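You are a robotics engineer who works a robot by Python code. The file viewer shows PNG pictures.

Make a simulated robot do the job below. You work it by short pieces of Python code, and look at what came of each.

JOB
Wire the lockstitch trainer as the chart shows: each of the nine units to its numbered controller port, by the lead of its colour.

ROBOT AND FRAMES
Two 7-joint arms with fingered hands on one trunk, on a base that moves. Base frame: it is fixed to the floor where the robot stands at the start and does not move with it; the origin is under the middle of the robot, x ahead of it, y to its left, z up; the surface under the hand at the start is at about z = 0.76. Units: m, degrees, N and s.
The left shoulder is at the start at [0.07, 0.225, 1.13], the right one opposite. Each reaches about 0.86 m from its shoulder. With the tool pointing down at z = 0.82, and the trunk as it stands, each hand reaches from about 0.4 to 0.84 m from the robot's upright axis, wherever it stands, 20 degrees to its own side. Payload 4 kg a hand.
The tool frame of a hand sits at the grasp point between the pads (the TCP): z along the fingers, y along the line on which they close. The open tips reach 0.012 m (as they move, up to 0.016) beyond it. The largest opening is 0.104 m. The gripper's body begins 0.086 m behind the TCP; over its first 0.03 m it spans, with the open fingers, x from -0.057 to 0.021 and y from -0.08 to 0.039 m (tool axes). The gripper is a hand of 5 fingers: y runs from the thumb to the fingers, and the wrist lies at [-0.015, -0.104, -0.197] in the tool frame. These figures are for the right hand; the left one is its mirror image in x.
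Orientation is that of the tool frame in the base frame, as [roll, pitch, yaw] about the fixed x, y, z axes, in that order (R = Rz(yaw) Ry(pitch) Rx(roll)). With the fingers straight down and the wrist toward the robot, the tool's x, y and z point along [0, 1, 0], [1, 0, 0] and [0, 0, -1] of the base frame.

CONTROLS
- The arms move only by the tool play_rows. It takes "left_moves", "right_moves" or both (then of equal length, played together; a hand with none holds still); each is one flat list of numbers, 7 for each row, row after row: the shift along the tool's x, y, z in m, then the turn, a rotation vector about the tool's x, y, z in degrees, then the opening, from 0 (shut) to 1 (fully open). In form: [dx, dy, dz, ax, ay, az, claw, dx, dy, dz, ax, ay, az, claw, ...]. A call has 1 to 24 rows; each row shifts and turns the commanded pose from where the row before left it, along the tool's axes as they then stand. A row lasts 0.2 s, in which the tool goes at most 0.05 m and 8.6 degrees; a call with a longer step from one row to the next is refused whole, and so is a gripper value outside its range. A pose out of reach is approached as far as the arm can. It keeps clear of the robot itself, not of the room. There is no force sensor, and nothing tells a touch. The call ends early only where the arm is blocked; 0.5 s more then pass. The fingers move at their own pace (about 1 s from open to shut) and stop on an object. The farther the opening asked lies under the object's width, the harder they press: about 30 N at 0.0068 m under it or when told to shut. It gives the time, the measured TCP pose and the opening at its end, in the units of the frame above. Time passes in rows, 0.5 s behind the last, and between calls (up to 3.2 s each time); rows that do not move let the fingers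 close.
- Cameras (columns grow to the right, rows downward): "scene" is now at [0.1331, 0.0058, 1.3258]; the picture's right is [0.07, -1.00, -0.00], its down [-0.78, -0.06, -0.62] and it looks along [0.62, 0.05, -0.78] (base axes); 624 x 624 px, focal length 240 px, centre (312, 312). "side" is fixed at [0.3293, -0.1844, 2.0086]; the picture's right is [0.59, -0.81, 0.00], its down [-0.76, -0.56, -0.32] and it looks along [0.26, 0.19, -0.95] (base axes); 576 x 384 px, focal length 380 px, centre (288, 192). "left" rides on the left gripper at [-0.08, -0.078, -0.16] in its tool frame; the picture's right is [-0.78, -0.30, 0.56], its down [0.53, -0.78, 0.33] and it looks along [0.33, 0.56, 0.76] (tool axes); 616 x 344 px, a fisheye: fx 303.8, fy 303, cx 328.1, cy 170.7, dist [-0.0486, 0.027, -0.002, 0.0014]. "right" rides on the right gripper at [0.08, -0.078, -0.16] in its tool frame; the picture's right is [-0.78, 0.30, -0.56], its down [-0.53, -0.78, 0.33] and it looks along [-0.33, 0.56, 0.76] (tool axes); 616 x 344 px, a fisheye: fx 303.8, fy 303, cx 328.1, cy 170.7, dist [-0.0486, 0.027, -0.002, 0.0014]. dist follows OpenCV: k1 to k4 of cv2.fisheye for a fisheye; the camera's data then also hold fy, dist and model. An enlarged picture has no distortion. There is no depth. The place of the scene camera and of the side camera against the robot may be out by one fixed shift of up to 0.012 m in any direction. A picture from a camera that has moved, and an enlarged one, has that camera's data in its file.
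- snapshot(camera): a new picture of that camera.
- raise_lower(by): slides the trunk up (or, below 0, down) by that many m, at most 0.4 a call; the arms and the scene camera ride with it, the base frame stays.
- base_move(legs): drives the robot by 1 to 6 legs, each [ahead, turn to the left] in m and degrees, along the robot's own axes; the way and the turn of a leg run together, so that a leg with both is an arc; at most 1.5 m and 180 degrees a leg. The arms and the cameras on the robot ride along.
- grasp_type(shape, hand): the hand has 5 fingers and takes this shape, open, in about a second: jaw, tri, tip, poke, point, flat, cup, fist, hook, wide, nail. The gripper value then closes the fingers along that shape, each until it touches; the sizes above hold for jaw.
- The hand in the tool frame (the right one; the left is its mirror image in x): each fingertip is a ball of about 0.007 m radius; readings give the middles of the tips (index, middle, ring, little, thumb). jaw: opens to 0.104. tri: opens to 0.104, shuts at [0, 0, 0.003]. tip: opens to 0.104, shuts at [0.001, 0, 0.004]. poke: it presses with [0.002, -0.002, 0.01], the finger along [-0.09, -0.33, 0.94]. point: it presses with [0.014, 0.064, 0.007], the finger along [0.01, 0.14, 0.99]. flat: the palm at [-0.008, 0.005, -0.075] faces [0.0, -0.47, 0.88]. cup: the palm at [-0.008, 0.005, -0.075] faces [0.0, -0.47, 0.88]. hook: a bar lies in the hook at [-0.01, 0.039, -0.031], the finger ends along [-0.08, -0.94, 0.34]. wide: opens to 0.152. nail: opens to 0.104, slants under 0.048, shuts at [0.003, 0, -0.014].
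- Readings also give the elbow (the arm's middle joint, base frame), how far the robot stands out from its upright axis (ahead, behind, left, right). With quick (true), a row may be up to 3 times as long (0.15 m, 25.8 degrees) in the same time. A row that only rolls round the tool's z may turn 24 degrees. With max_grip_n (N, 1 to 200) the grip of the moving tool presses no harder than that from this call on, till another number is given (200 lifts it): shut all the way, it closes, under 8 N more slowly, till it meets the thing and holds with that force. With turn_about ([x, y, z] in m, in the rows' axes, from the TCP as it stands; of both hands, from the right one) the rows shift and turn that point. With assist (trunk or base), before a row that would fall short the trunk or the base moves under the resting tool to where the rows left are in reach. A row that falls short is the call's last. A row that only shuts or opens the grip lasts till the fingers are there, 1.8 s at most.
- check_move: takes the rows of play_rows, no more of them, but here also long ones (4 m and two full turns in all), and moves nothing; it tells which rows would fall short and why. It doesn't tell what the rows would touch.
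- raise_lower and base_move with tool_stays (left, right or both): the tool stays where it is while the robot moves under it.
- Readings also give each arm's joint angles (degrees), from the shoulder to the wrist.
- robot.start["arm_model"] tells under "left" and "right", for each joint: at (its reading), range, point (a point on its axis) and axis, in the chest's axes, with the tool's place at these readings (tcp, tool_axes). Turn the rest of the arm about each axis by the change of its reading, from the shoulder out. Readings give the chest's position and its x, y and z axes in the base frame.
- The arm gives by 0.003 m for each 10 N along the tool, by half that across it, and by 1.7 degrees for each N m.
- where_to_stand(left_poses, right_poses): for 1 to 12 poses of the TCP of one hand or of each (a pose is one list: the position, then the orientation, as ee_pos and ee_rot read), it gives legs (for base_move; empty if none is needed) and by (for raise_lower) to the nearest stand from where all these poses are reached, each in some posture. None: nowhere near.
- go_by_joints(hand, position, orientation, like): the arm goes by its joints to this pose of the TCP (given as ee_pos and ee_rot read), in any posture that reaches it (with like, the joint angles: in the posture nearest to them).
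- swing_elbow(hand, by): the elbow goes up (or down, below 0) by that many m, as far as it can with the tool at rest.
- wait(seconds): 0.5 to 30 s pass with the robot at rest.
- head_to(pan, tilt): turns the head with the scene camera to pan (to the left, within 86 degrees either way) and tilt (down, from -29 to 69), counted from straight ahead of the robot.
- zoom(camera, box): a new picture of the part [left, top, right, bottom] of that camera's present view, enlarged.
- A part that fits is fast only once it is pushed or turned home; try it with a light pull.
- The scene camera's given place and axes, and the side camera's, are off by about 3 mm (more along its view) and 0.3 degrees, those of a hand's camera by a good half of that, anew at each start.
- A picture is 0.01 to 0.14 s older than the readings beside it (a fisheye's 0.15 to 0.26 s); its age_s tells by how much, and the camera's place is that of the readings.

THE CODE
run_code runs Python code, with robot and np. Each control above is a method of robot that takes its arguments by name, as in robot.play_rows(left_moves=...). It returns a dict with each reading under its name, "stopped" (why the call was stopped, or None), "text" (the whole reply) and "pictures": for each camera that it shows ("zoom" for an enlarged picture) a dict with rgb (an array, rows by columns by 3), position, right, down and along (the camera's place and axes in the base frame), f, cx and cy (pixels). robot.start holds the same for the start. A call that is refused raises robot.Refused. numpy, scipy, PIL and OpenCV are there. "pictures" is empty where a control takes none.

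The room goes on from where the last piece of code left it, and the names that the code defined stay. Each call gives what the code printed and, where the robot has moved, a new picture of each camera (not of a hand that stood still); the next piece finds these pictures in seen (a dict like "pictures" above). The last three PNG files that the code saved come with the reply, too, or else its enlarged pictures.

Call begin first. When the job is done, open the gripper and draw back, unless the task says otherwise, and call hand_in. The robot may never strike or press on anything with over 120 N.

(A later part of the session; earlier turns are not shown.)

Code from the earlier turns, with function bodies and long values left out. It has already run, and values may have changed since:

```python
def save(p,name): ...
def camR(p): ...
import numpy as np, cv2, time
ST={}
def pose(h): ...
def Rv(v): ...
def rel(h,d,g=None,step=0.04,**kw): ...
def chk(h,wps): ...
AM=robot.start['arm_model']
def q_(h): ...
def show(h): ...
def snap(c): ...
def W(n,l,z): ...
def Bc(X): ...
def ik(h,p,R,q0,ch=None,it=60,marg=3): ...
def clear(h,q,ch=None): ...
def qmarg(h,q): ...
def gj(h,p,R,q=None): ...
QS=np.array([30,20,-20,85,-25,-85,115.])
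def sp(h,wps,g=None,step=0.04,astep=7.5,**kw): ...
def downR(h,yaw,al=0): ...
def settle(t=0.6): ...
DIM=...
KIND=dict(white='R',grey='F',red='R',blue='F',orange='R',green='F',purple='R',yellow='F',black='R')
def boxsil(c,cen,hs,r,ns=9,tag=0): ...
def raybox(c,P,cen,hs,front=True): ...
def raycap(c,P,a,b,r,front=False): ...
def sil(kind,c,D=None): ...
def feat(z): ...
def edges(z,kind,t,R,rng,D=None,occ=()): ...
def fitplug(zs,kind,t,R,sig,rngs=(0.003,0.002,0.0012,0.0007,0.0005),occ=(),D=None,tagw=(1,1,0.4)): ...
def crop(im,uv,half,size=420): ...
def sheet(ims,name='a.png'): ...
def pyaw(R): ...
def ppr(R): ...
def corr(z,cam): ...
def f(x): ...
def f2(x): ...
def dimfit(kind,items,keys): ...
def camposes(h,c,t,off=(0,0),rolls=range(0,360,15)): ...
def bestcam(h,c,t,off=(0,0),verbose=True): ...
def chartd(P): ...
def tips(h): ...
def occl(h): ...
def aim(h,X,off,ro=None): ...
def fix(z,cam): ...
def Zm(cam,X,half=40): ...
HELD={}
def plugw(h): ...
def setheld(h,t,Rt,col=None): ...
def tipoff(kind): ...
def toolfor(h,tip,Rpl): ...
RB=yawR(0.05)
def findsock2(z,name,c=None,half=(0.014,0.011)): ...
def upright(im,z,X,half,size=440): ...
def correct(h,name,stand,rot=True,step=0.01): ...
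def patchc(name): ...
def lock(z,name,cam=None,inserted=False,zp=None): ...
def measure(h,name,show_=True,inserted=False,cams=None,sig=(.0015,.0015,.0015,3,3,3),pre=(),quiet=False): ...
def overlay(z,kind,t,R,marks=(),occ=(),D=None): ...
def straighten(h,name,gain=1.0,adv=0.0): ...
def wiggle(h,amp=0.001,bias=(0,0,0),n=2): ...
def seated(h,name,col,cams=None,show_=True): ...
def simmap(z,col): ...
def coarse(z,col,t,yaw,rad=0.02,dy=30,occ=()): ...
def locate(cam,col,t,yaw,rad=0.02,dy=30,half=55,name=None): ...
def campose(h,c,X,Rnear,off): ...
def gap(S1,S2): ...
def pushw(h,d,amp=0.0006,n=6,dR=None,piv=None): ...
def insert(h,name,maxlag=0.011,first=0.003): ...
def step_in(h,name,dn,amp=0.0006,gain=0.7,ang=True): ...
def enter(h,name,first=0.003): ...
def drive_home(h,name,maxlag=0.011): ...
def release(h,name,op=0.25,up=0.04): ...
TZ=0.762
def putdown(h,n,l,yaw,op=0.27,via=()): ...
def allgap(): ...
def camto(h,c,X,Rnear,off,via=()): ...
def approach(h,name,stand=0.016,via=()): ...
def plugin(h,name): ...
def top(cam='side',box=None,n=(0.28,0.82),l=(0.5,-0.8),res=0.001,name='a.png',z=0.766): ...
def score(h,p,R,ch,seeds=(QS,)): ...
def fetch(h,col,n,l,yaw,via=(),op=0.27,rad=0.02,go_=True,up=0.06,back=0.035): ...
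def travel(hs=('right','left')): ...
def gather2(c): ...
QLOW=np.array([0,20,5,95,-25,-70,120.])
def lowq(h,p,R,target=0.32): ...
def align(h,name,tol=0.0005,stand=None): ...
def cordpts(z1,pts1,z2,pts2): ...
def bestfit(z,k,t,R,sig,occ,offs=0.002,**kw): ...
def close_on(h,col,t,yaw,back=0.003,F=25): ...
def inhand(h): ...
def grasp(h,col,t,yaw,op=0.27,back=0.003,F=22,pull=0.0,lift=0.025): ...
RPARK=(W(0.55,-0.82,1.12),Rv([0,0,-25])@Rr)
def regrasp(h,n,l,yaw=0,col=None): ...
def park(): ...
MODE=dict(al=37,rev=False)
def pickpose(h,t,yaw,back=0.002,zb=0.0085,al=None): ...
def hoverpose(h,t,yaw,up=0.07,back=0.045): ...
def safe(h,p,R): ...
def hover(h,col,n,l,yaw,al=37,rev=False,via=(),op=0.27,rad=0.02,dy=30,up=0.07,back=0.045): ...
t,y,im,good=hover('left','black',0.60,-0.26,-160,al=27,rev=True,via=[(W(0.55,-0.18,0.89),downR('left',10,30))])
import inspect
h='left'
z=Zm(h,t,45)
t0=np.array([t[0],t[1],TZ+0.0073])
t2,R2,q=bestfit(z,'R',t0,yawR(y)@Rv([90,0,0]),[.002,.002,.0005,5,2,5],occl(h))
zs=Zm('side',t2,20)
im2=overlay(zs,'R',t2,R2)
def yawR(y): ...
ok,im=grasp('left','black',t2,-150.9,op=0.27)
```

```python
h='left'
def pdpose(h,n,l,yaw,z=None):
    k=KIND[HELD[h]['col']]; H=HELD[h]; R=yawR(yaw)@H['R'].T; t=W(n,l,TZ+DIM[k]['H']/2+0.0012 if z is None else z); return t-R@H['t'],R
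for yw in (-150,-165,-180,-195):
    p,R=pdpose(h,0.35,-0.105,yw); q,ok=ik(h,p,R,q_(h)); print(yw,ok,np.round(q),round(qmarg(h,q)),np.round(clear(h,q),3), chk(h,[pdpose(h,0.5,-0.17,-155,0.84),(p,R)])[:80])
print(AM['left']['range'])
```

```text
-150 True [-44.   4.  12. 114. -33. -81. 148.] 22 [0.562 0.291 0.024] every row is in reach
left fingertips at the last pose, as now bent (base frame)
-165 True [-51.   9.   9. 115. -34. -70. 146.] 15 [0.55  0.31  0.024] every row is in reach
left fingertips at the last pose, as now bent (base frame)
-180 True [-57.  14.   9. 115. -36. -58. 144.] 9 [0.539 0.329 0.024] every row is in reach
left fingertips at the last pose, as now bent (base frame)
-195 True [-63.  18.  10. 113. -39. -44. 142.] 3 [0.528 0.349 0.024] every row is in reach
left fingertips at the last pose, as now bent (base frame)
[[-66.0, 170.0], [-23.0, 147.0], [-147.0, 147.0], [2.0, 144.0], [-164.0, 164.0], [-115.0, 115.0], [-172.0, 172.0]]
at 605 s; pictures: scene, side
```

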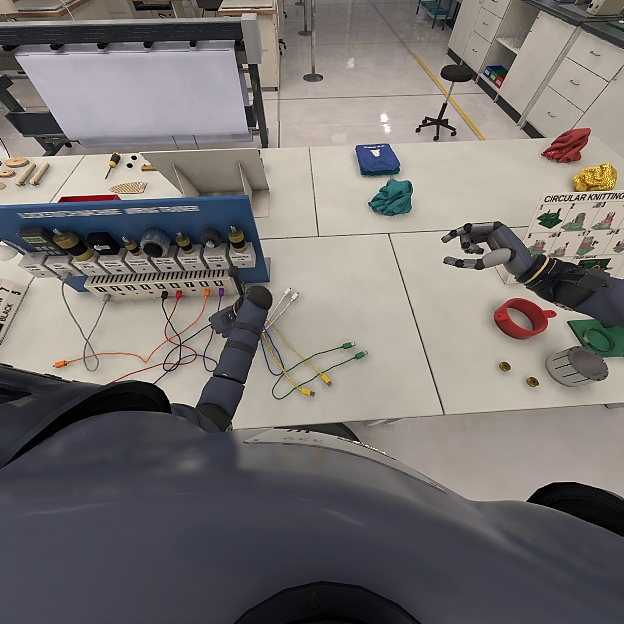

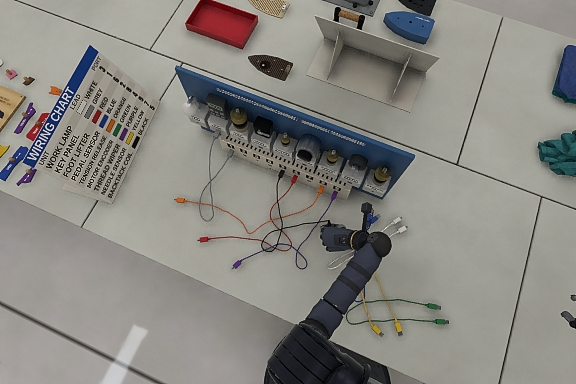

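```python
h='left'
putdown(h,0.355,-0.105,-177,via=[pdpose(h,0.57,-0.22,-152,0.83),pdpose(h,0.47,-0.13,-160,0.84)])
settle(); MODE['roll']=0
show(h)
im=top(n=(0.28,0.80),l=(0.35,-0.80),name='a.png')
```

```text
left pos [0.3692, -0.0181, 0.8255] rot [-179.9, 27.2, -162.6] w 0.0284 q [-60.3, 12.6, 13.0, 125.7, -30.1, -64.2, 137.5] elb [0.0241, -0.1564, 1.1338] chest [0.2093, -0.4688, 1.3062]
at 613 s; pictures: scene, left, side, a.png
```

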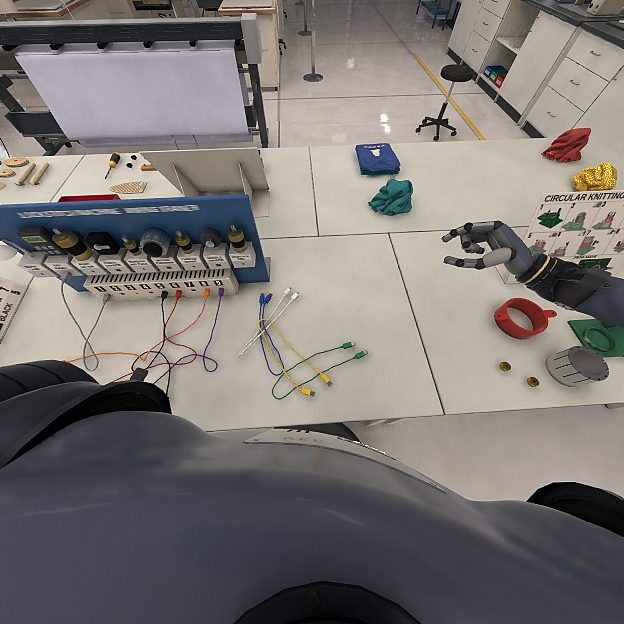

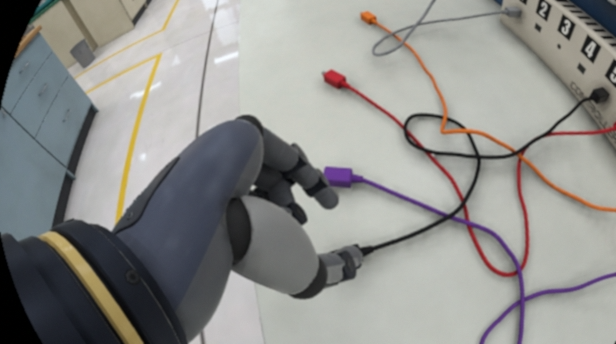

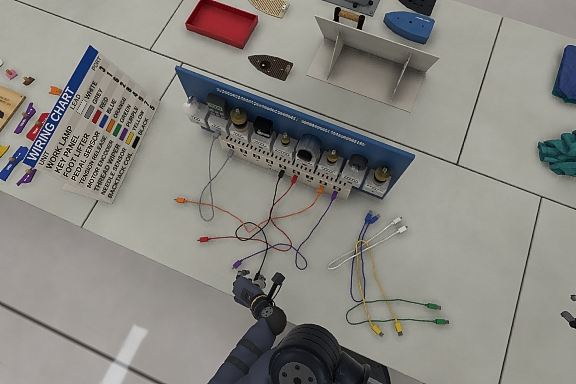

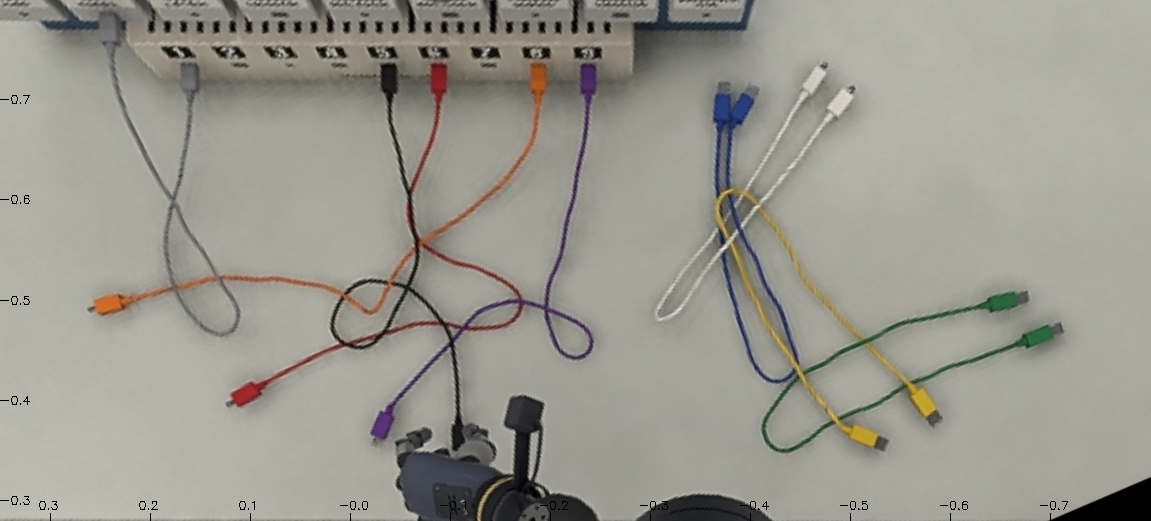

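```python
top(n=(0.53,0.65),l=(-0.33,-0.47),res=0.00016,name='a.png')
top(n=(0.33,0.52),l=(-0.38,-0.62),res=0.00025,name='b.png')
top('scene',n=(0.53,0.65),l=(-0.33,-0.47),res=0.00016,name='c.png');
```

```text
at 613 s; pictures: a.png, b.png, c.png
```

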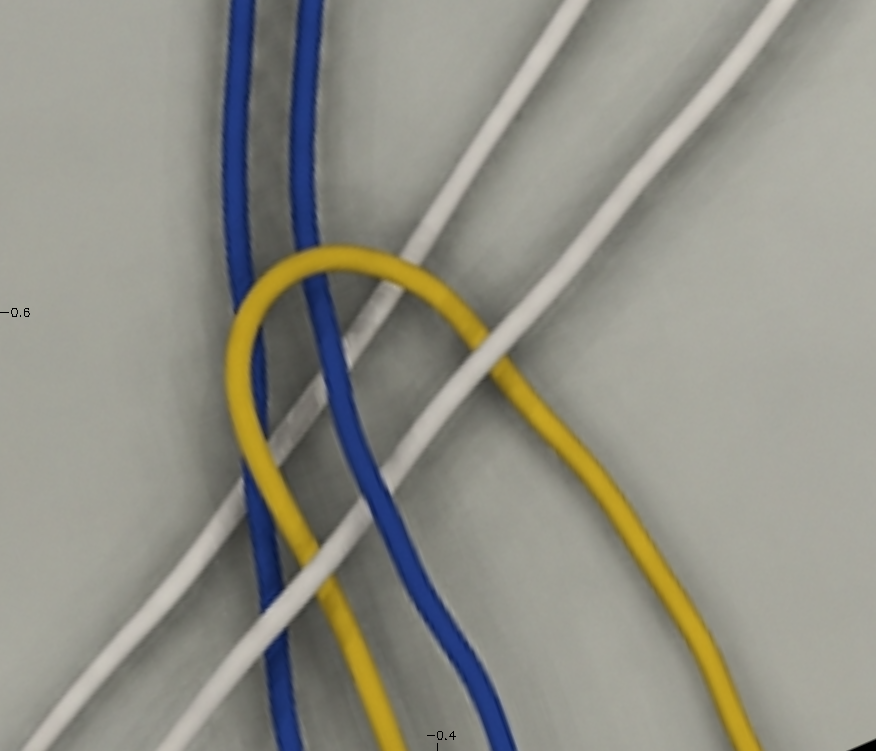

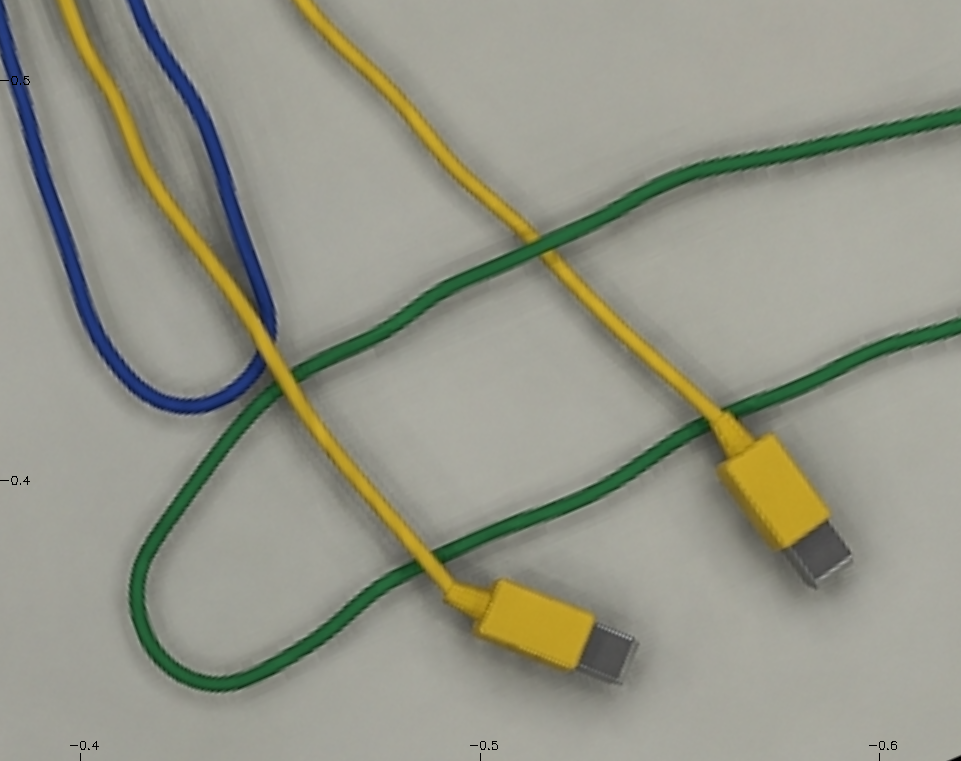

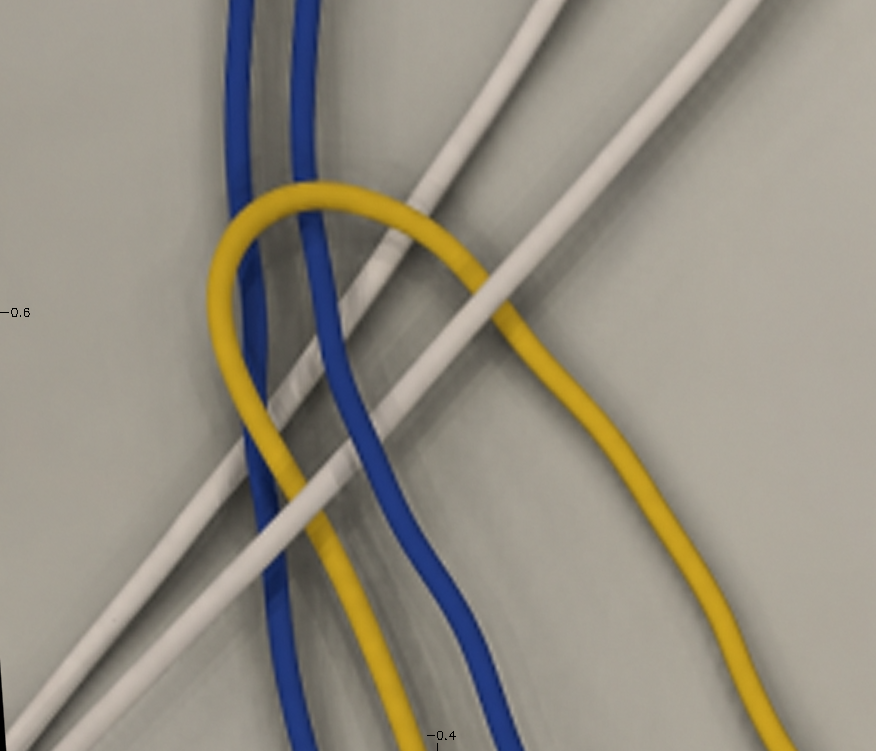

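```python
def options(poses,als=(37,20),hs=('left','right'),revs=(False,True)):
    keep=dict(MODE)
    for h in hs:
        for rev in revs:
            for al in als:
                MODE.update(al=al,rev=rev); out=[]
                for n,l,yw in poses:
                    p,R=pickpose(h,W(n,l,0),yw); F=[]
                    for s in (q_(h),QLOW,QS,np.array([20,40,-30,90,20,-30,60.]),np.array([-20,20,0,110,-30,-70,130.])):
                        q,ok=ik(h,p,R,s)
                        if ok: F.append(q)
                    if F:
                        q=max(F,key=lambda q:qmarg(h,q)); out.append(f"{qmarg(h,q):3.0f} b{clear(h,q)[1]:.2f} {np.round(q).astype(int).tolist()}")
                    else: out.append('---')
                print(h,'rev' if rev else 'fwd',al,' | '.join(out))
    MODE.update(keep)
options([(0.365,-0.51,-105),(0.36,-0.33,-150),(0.36,-0.33,-180)])
show('right'); print(RPARK, QLOW, QS)
```

```text
left fwd 37  33 b0.30 [-29, 33, -35, 111, -6, -19, 67] |  47 b0.24 [6, 69, -70, 97, -36, 28, 103] |  53 b0.17 [11, 60, -61, 91, -68, 57, 115]
left fwd 20  27 b0.31 [-22, 33, -47, 117, -24, -45, 76] |  34 b0.27 [15, 74, -85, 110, -42, 3, 101] |  39 b0.22 [15, 68, -74, 105, -75, 33, 114]
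left rev 37 --- |   6 b0.31 [-35, -17, -13, 103, -70, -90, 166] |  15 b0.35 [-47, -7, -17, 109, -73, -69, 157]
left rev 20 --- |  11 b0.26 [-31, -12, -12, 110, -53, -102, 149] |  23 b0.30 [-39, 0, -21, 115, -54, -88, 137]
right fwd 37 --- | --- | ---
right fwd 20   3 b0.19 [58, -20, -124, 51, -68, 81, 77] | --- |   7 b0.22 [47, -16, -109, 59, 97, -41, -36]
right rev 37  40 b0.36 [-10, 23, -62, 104, -31, -36, 95] | --- | ---
right rev 20  38 b0.35 [-6, 17, -67, 106, -31, -59, 84] | --- | ---
right pos [0.7224, -0.6722, 1.1215] rot [125.9, -49.4, 151.8] w 0.0279 q [89.3, 65.1, -121.4, 96.0, 37.5, 44.1, 88.8] elb [0.4099, -0.9947, 1.2956] chest [0.2093, -0.4688, 1.3062]
(array([ 0.7215, -0.674 ,  1.12  ]), array([[-0.5774,  0.8165, -0.0042],
       [ 0.3031,  0.2192,  0.9274],
       [ 0.7581,  0.5342, -0.374 ]])) [  0.  20.   5.  95. -25. -70. 120.] [ 30.  20. -20.  85. -25. -85. 115.]
at 613 s; pictures: none, as the robot has not moved
```

```python
h='left'
p0,R0=pose(h)
t,y,im,good=hover(h,'yellow',0.365,-0.51,-108,al=37,via=[(W(0.42,-0.2,0.87),downR(h,-30,33))])
print(good); show(h)
```

```text
locate yellow score 0.95 [ 0.3587 -0.506   0.7683] [-111.9   -0.2   -0.2] [(69, 77)]
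True
left pos [0.4758, -0.3654, 0.8428] rot [-180.0, 36.9, 85.0] w 0.0284 q [-21.8, 55.2, -44.4, 125.1, -16.5, -24.5, 94.5] elb [0.2418, 0.0184, 1.1169] chest [0.2101, -0.4681, 1.3088]
at 617 s; pictures: scene, left, side, a.png
```

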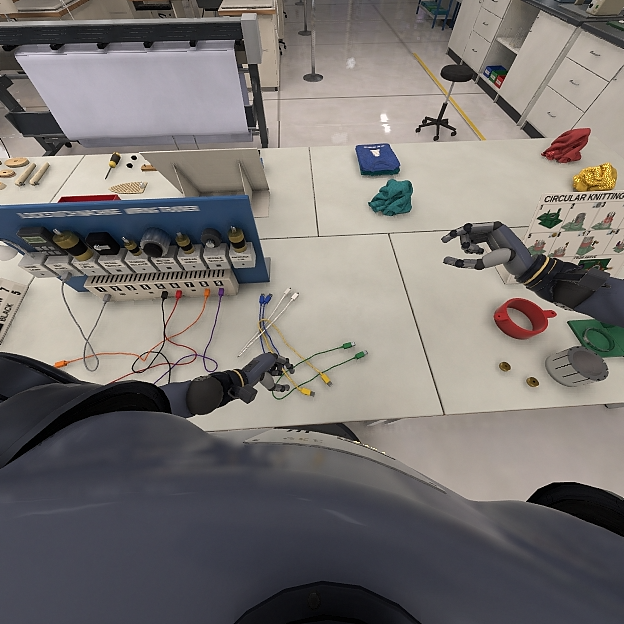

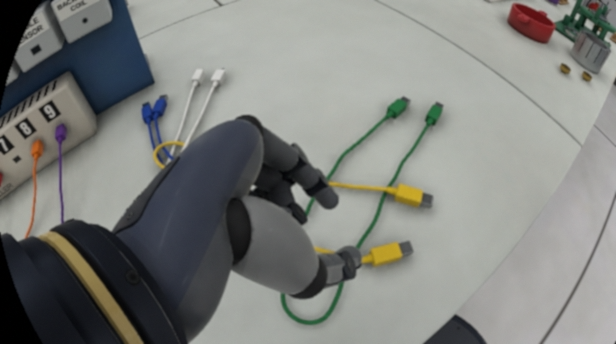

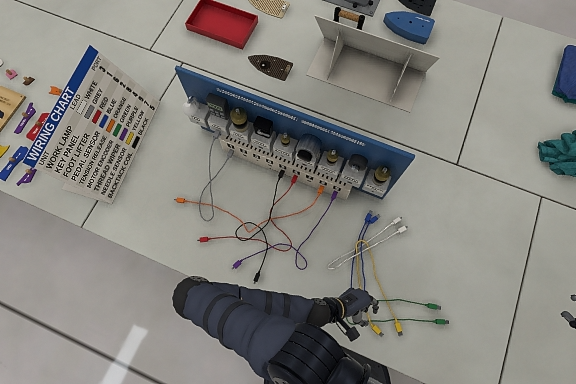

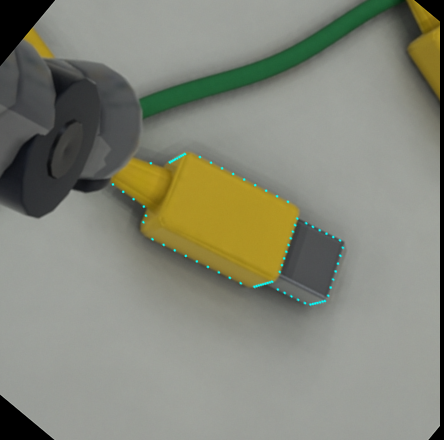

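```python
ok,im=grasp(h,'yellow',t,y,op=0.25,back=0.002); print(ok); sheet([im])
for tg in [(0.365,-0.33,-170),(0.365,-0.33,-160)]:
    print(chk(h,[pdpose(h,0.36,-0.42,-140,0.81),pdpose(h,*tg)])[:60])
```

```text
refit [ 1.3 -0.6  0.1] [-111.7   -0.3   -0.2] [(57, 63)]
 held w 0.0118 inhand [-1.4 -0.7  6.5] [-112.4   -0.4   -0.3] [(43, 54)]
  w1 0.0123 [-0.0009, 0.0117, 0.0038] [-0.0009, -0.0128, 0.0035]
True
every row is in reach
left fingertips at the last pose, as n
every row is in reach
left fingertips at the last pose, as n
at 624 s; pictures: scene, left, side, a.png
```

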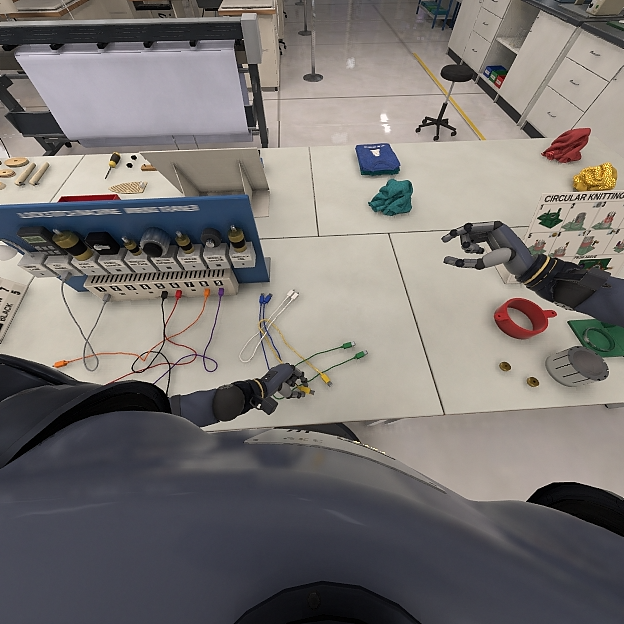

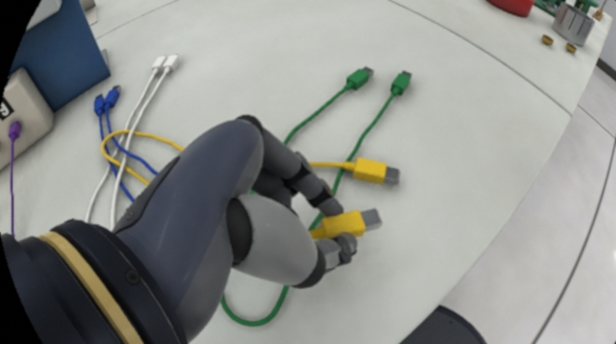

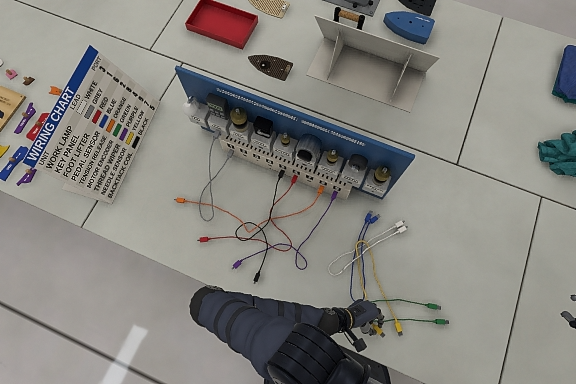

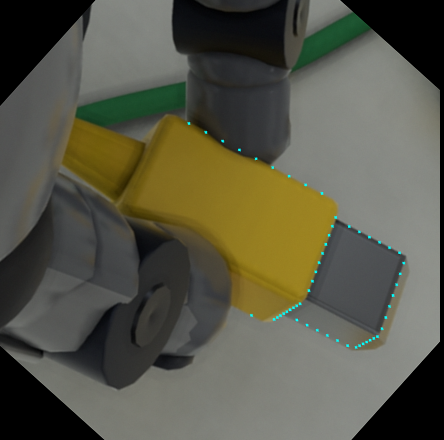

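```python
putdown(h,0.365,-0.335,-170,via=[pdpose(h,0.355,-0.46,-130,0.795),pdpose(h,0.355,-0.40,-150,0.795)])
p,R=pose(h); sp(h,[(W(0.42,-0.2,0.88),downR(h,-120,37))]); settle()
im=top(n=(0.28,0.80),l=(0.0,-0.80),res=0.0008,name='a.png')
```

```text
at 633 s; pictures: scene, left, side, a.png
```

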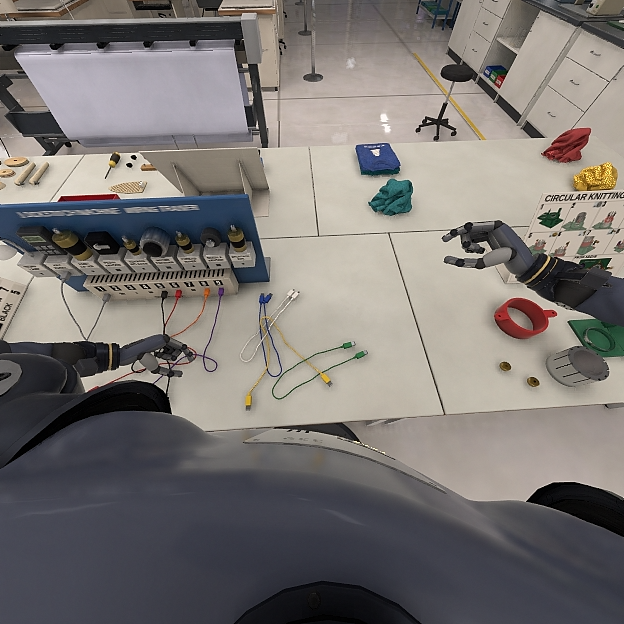

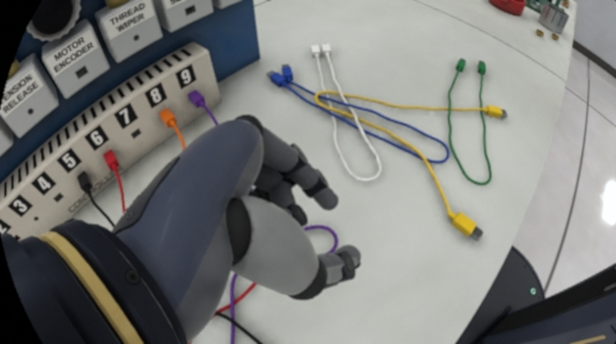

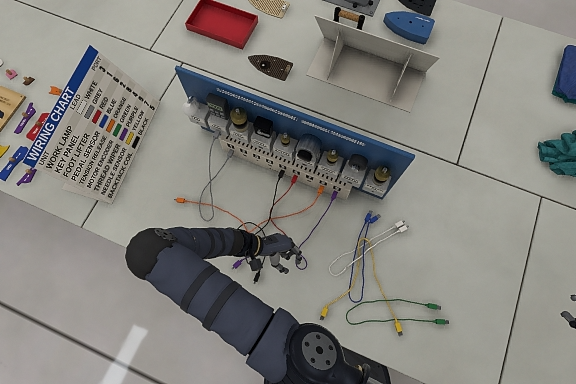

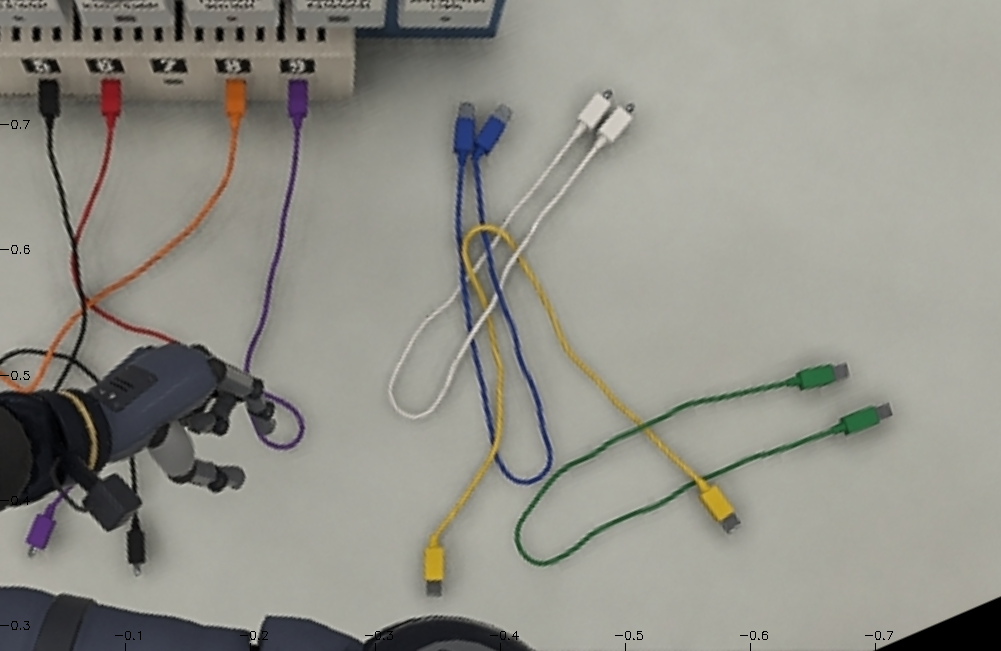

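```python
options([(0.499,-0.652,-78),(0.36,-0.22,0),(0.36,-0.22,30)],als=(37,),hs=('left',),revs=(False,))
t,y,im,good=hover(h,'green',0.495,-0.648,-78,al=37,via=[(W(0.45,-0.4,0.87),downR(h,-95,37))])
print(good); show(h)
```

```text
left fwd 37  35 b0.28 [0, 12, -53, 92, -35, -49, 112] |  13 b0.36 [-53, 5, -7, 113, -61, -62, 159] |  11 b0.31 [-41, -9, -3, 111, -60, -82, 161]
locate green score 0.85 [ 0.4925 -0.6455  0.7683] [-78.6   0.1   0.3] [(70, 77)]
True
left pos [0.6073, -0.4731, 0.844] rot [-180.0, 36.9, 115.1] w 0.0289 q [45.1, 29.9, -108.6, 112.9, 163.7, 77.9, -27.8] elb [0.5007, -0.1097, 1.0945] chest [0.2086, -0.4679, 1.3067]
at 637 s; pictures: scene, left, side, a.png
```

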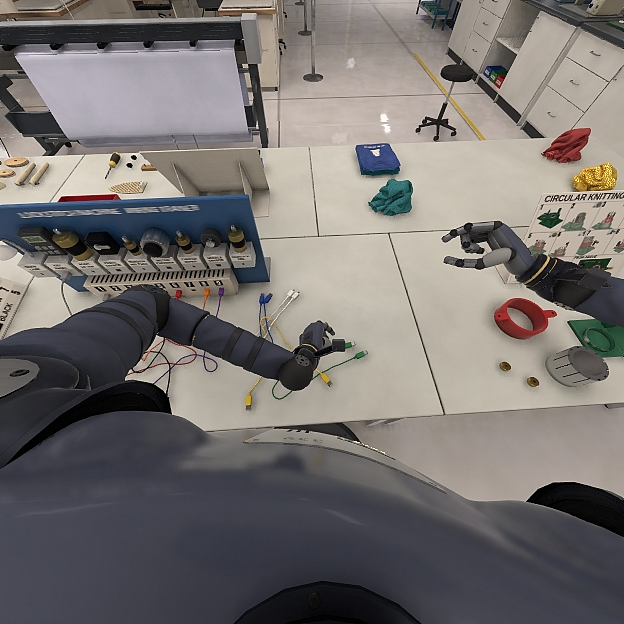

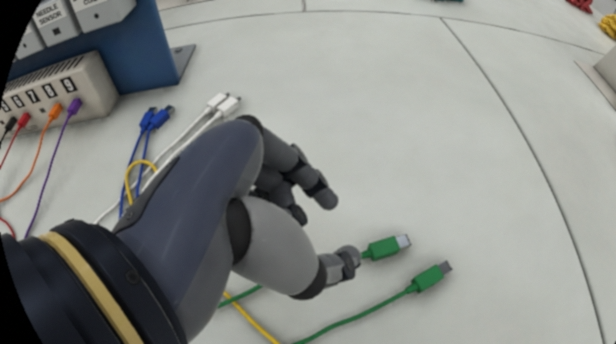

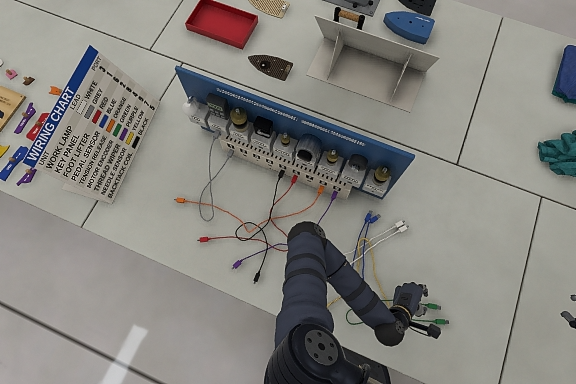

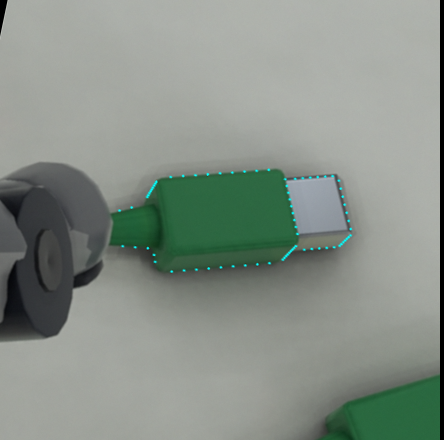

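```python
p,R=pose(h); pu=p+[0,0,0.08]
print(chk(h,[(pu,R)])[:100])
rel(h,[0,0,0.08]); show(h)
q,ok=ik(h,pu,R,np.array([0,12,-53,105,-35,-49,112.])); print(ok,np.round(q), np.round(lowq(h,pu,R)))
```

```text
every row is in reach
left fingertips at the last pose, as now bent (base frame): [[0.628, -0.466, 0
left pos [0.6075, -0.4706, 0.9213] rot [180.0, 36.7, 114.9] w 0.0289 q [26.9, 33.2, -79.8, 125.8, 164.2, 81.4, -54.7] elb [0.4305, -0.0887, 1.055] chest [0.2094, -0.4687, 1.308]
True [ -1.  21. -51. 126. -23. -72.  98.] [ -4.  19. -48. 126. -23. -71.  93.]
at 637 s; pictures: scene, left, side
```

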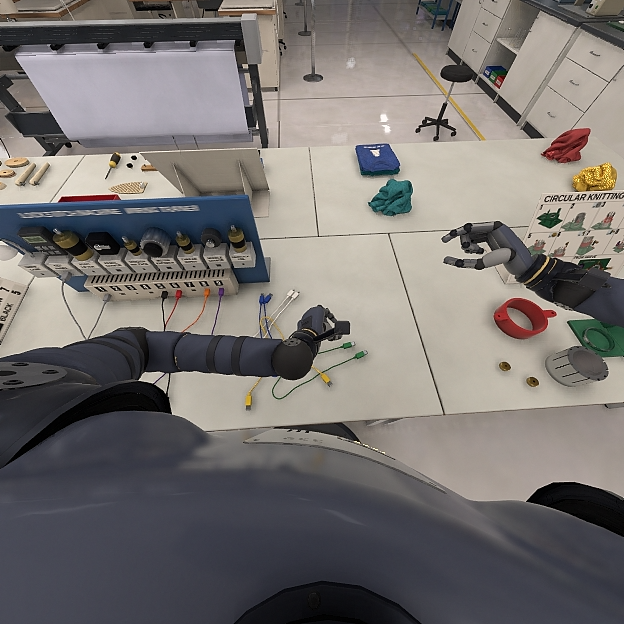

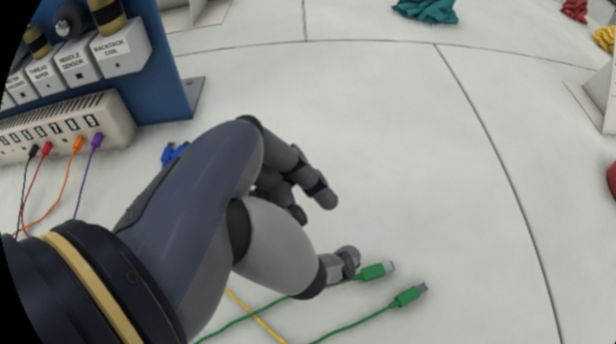

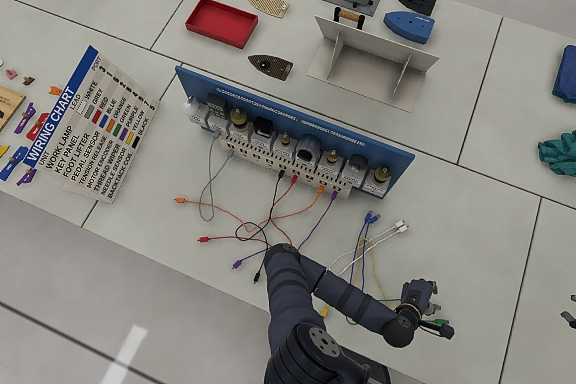

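```python
gj(h,pu,R,q)
b=Bc(t)
t,y,im,good=hover(h,'green',b[0],b[1],y,al=37,rad=0.01)
print(good); show(h)
if good and q_(h)[5]<0:
    ok,im2=grasp(h,'green',t,y,op=0.25,back=0.002); print(ok); sheet([im,im2])
```

```text
left pos [0.6081, -0.4732, 0.9247] rot [-179.8, 37.0, 115.2] w 0.0289 q [-3.4, 19.1, -48.0, 126.0, -22.7, -70.9, 94.0] elb [0.2882, -0.1513, 0.9915] chest [0.2097, -0.4683, 1.3082]
locate green score 0.89 [ 0.4919 -0.6446  0.7683] [-78.7   0.1   0.4] [(71, 77)]
True
left pos [0.6038, -0.472, 0.8427] rot [179.8, 37.0, 114.3] w 0.0289 q [-6.4, 20.2, -49.0, 112.9, -28.8, -56.8, 102.2] elb [0.2727, -0.1462, 0.9917] chest [0.2096, -0.4684, 1.3081]
 refit [-0.1  0.3 -0. ] [-78.3  -0.2  -0. ] [(51, 58)]
 held w 0.0106 inhand [-1.6  0.3  6.2] [-83.1  -0.5  -0.3] [(43, 55)]
  w1 0.0114 [-0.0016, 0.0127, 0.004] [0.0002, -0.0101, 0.0024]
True
at 652 s; pictures: scene, left, side, a.png
```

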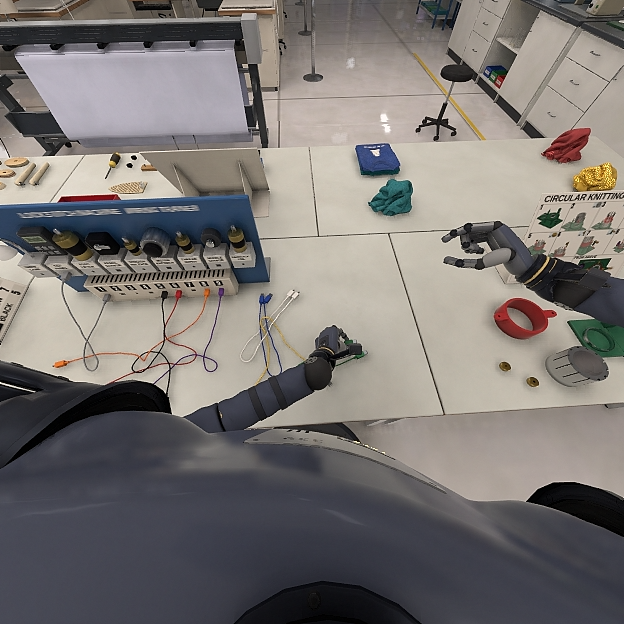

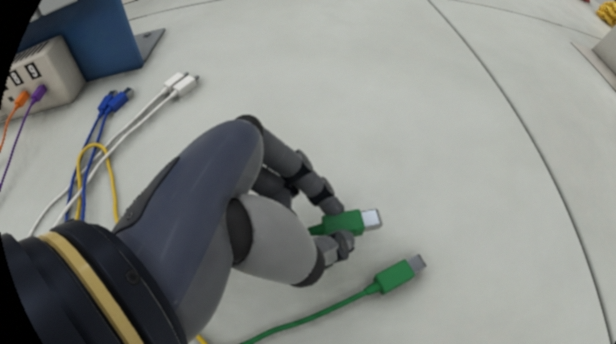

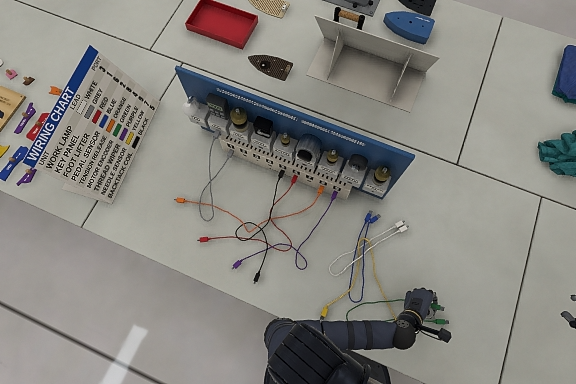

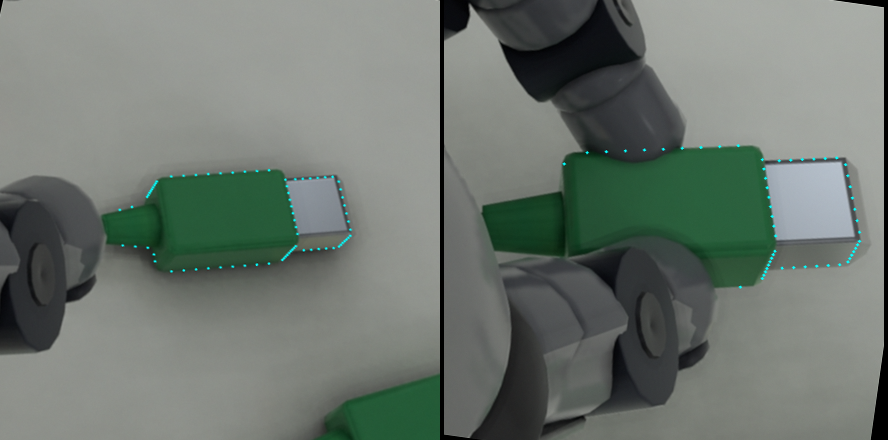

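```python
via=[pdpose(h,0.50,-0.60,-70,0.85),pdpose(h,0.51,-0.47,-40,0.88),pdpose(h,0.48,-0.32,-10,0.86),pdpose(h,0.42,-0.23,10,0.82)]
print(chk(h,via+[pdpose(h,0.385,-0.225,10)])[:80])
putdown(h,0.385,-0.225,10,via=via)
show(h)
sp(h,[(W(0.44,-0.16,0.88),downR(h,0,37))]); settle()
im=top(n=(0.28,0.80),l=(0.0,-0.80),res=0.0008,name='a.png')
```

```text
every row is in reach
left fingertips at the last pose, as now bent (base frame)
left pos [0.4214, -0.1346, 0.8216] rot [179.9, 37.1, -152.2] w 0.0295 q [-44.4, 11.5, -15.1, 122.1, -51.8, -90.0, 158.8] elb [0.0784, -0.1785, 1.0628] chest [0.2095, -0.4685, 1.3078]
at 661 s; pictures: scene, left, side, a.png
```

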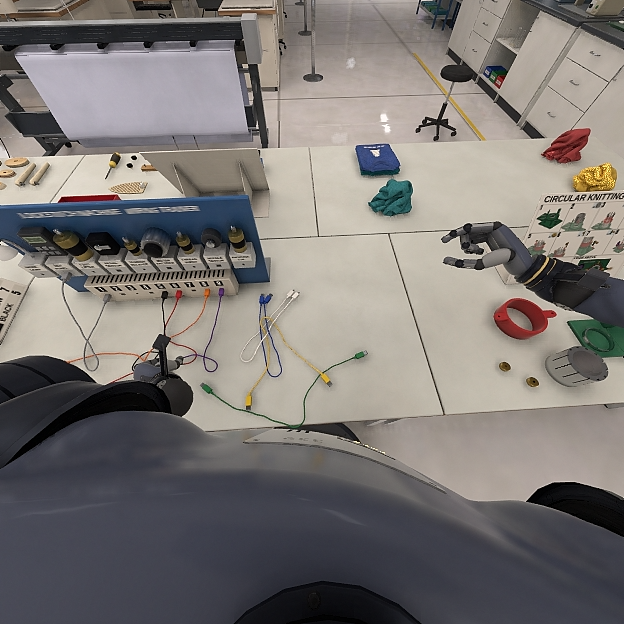

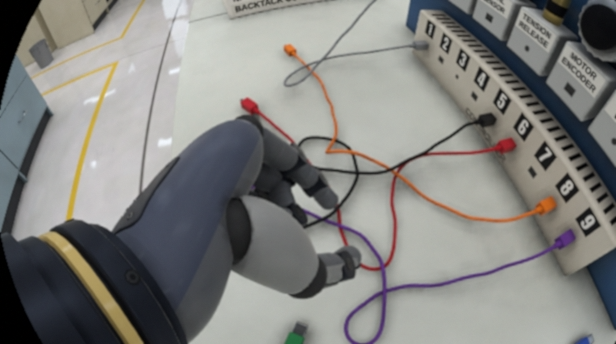

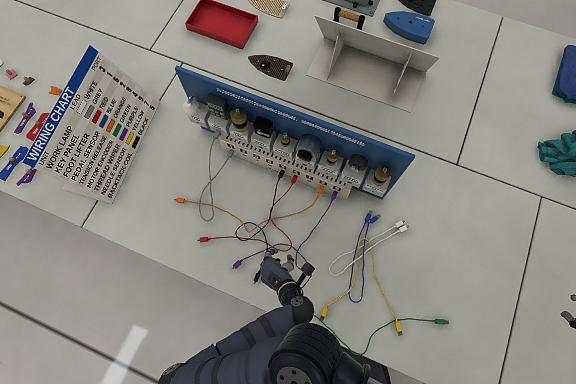

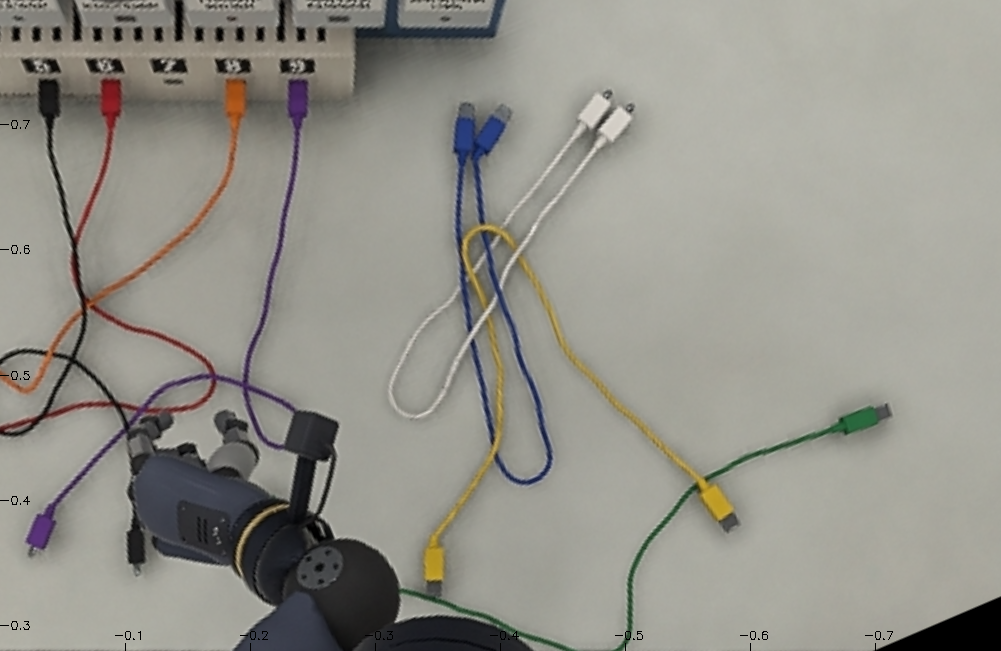

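```python
a=top('scene',n=(0.22,0.50),l=(-0.18,-0.72),res=0.0006,name=None)
settle(2.0)
b=top('scene',n=(0.22,0.50),l=(-0.18,-0.72),res=0.0006,name=None)
save(np.vstack([a,b]),'a.png')
```

```text
at 663 s; pictures: scene, side, a.png
```

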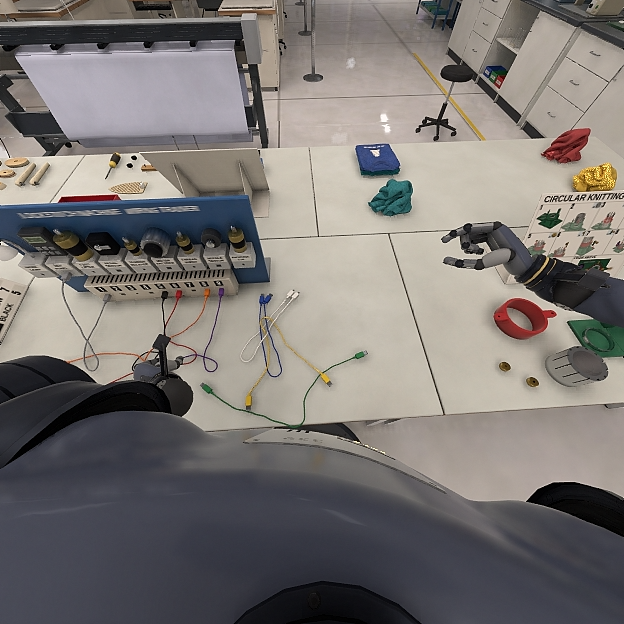

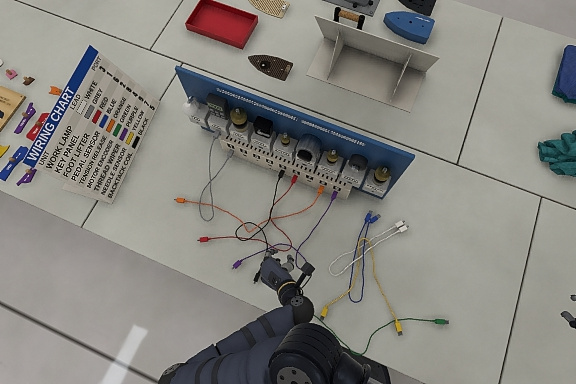

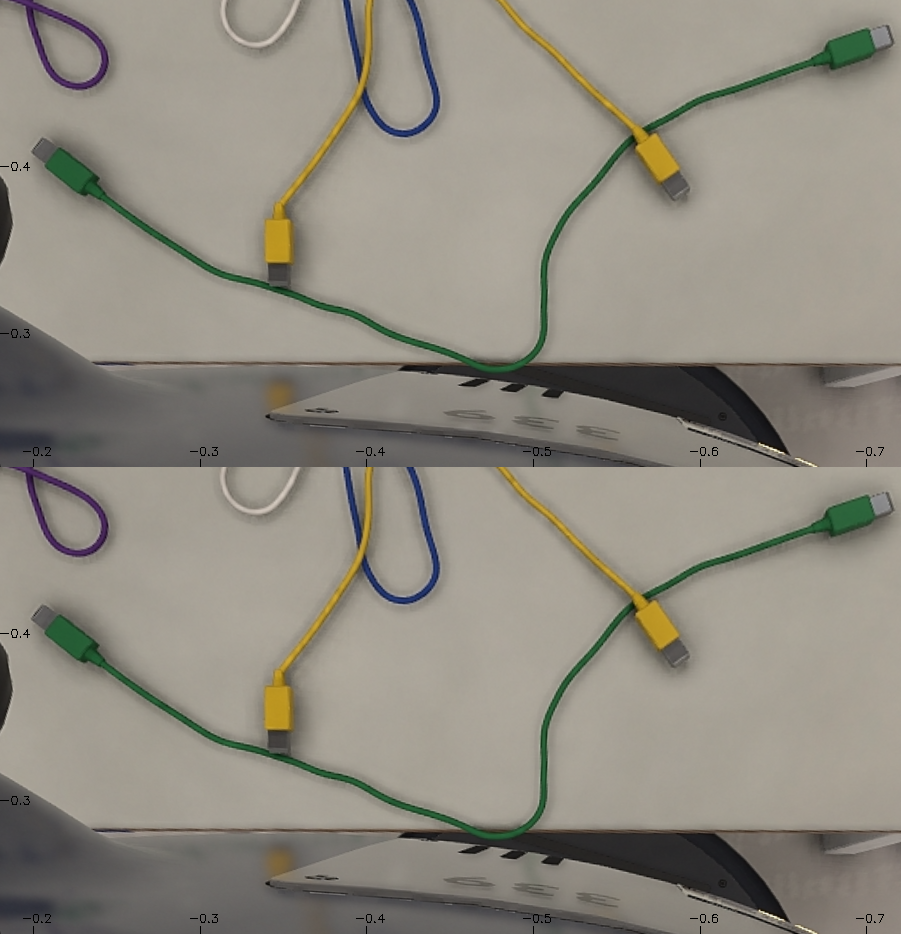

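```python
options([(0.70,-0.492,-40),(0.44,-0.47,-120),(0.44,-0.47,-150)],als=(37,),hs=('left',),revs=(False,))
t,y,im,good=hover(h,'white',0.695,-0.49,-40,al=37,via=[(W(0.55,-0.35,0.87),downR(h,-20,37))],rad=0.008)
print(good); show(h)
t2,y2,im2,qq=locate(h,'white',t+W(0.013,0.017,0),y,rad=0.006)
sheet([im,im2]); print((t2-t)@yawR(y)*1000)
```

```text
left fwd 37  37 b0.07 [12, 14, -38, 77, -32, -60, 130] |  42 b0.21 [8, 54, -67, 102, 11, -7, 75] |  44 b0.16 [44, 51, -103, 90, -33, 18, 119]
locate white score 0.36 [ 0.692  -0.4859  0.7683] [-40.8  -0.4   0.2] [(62, 66)]
False
left pos [0.7429, -0.2975, 0.8415] rot [-179.8, 37.2, 153.5] w 0.0295 q [2.1, 18.0, -31.2, 101.2, -28.7, -69.8, 118.8] elb [0.3219, -0.1577, 0.9924] chest [0.2102, -0.4678, 1.3078]
locate white score 0.36 [ 0.7025 -0.4692  0.7683] [-37.9  -0.3   0.4] [(70, 71)]
[-2.9646 19.4234 -0.0072]
at 666 s; pictures: scene, left, side, a.png
```

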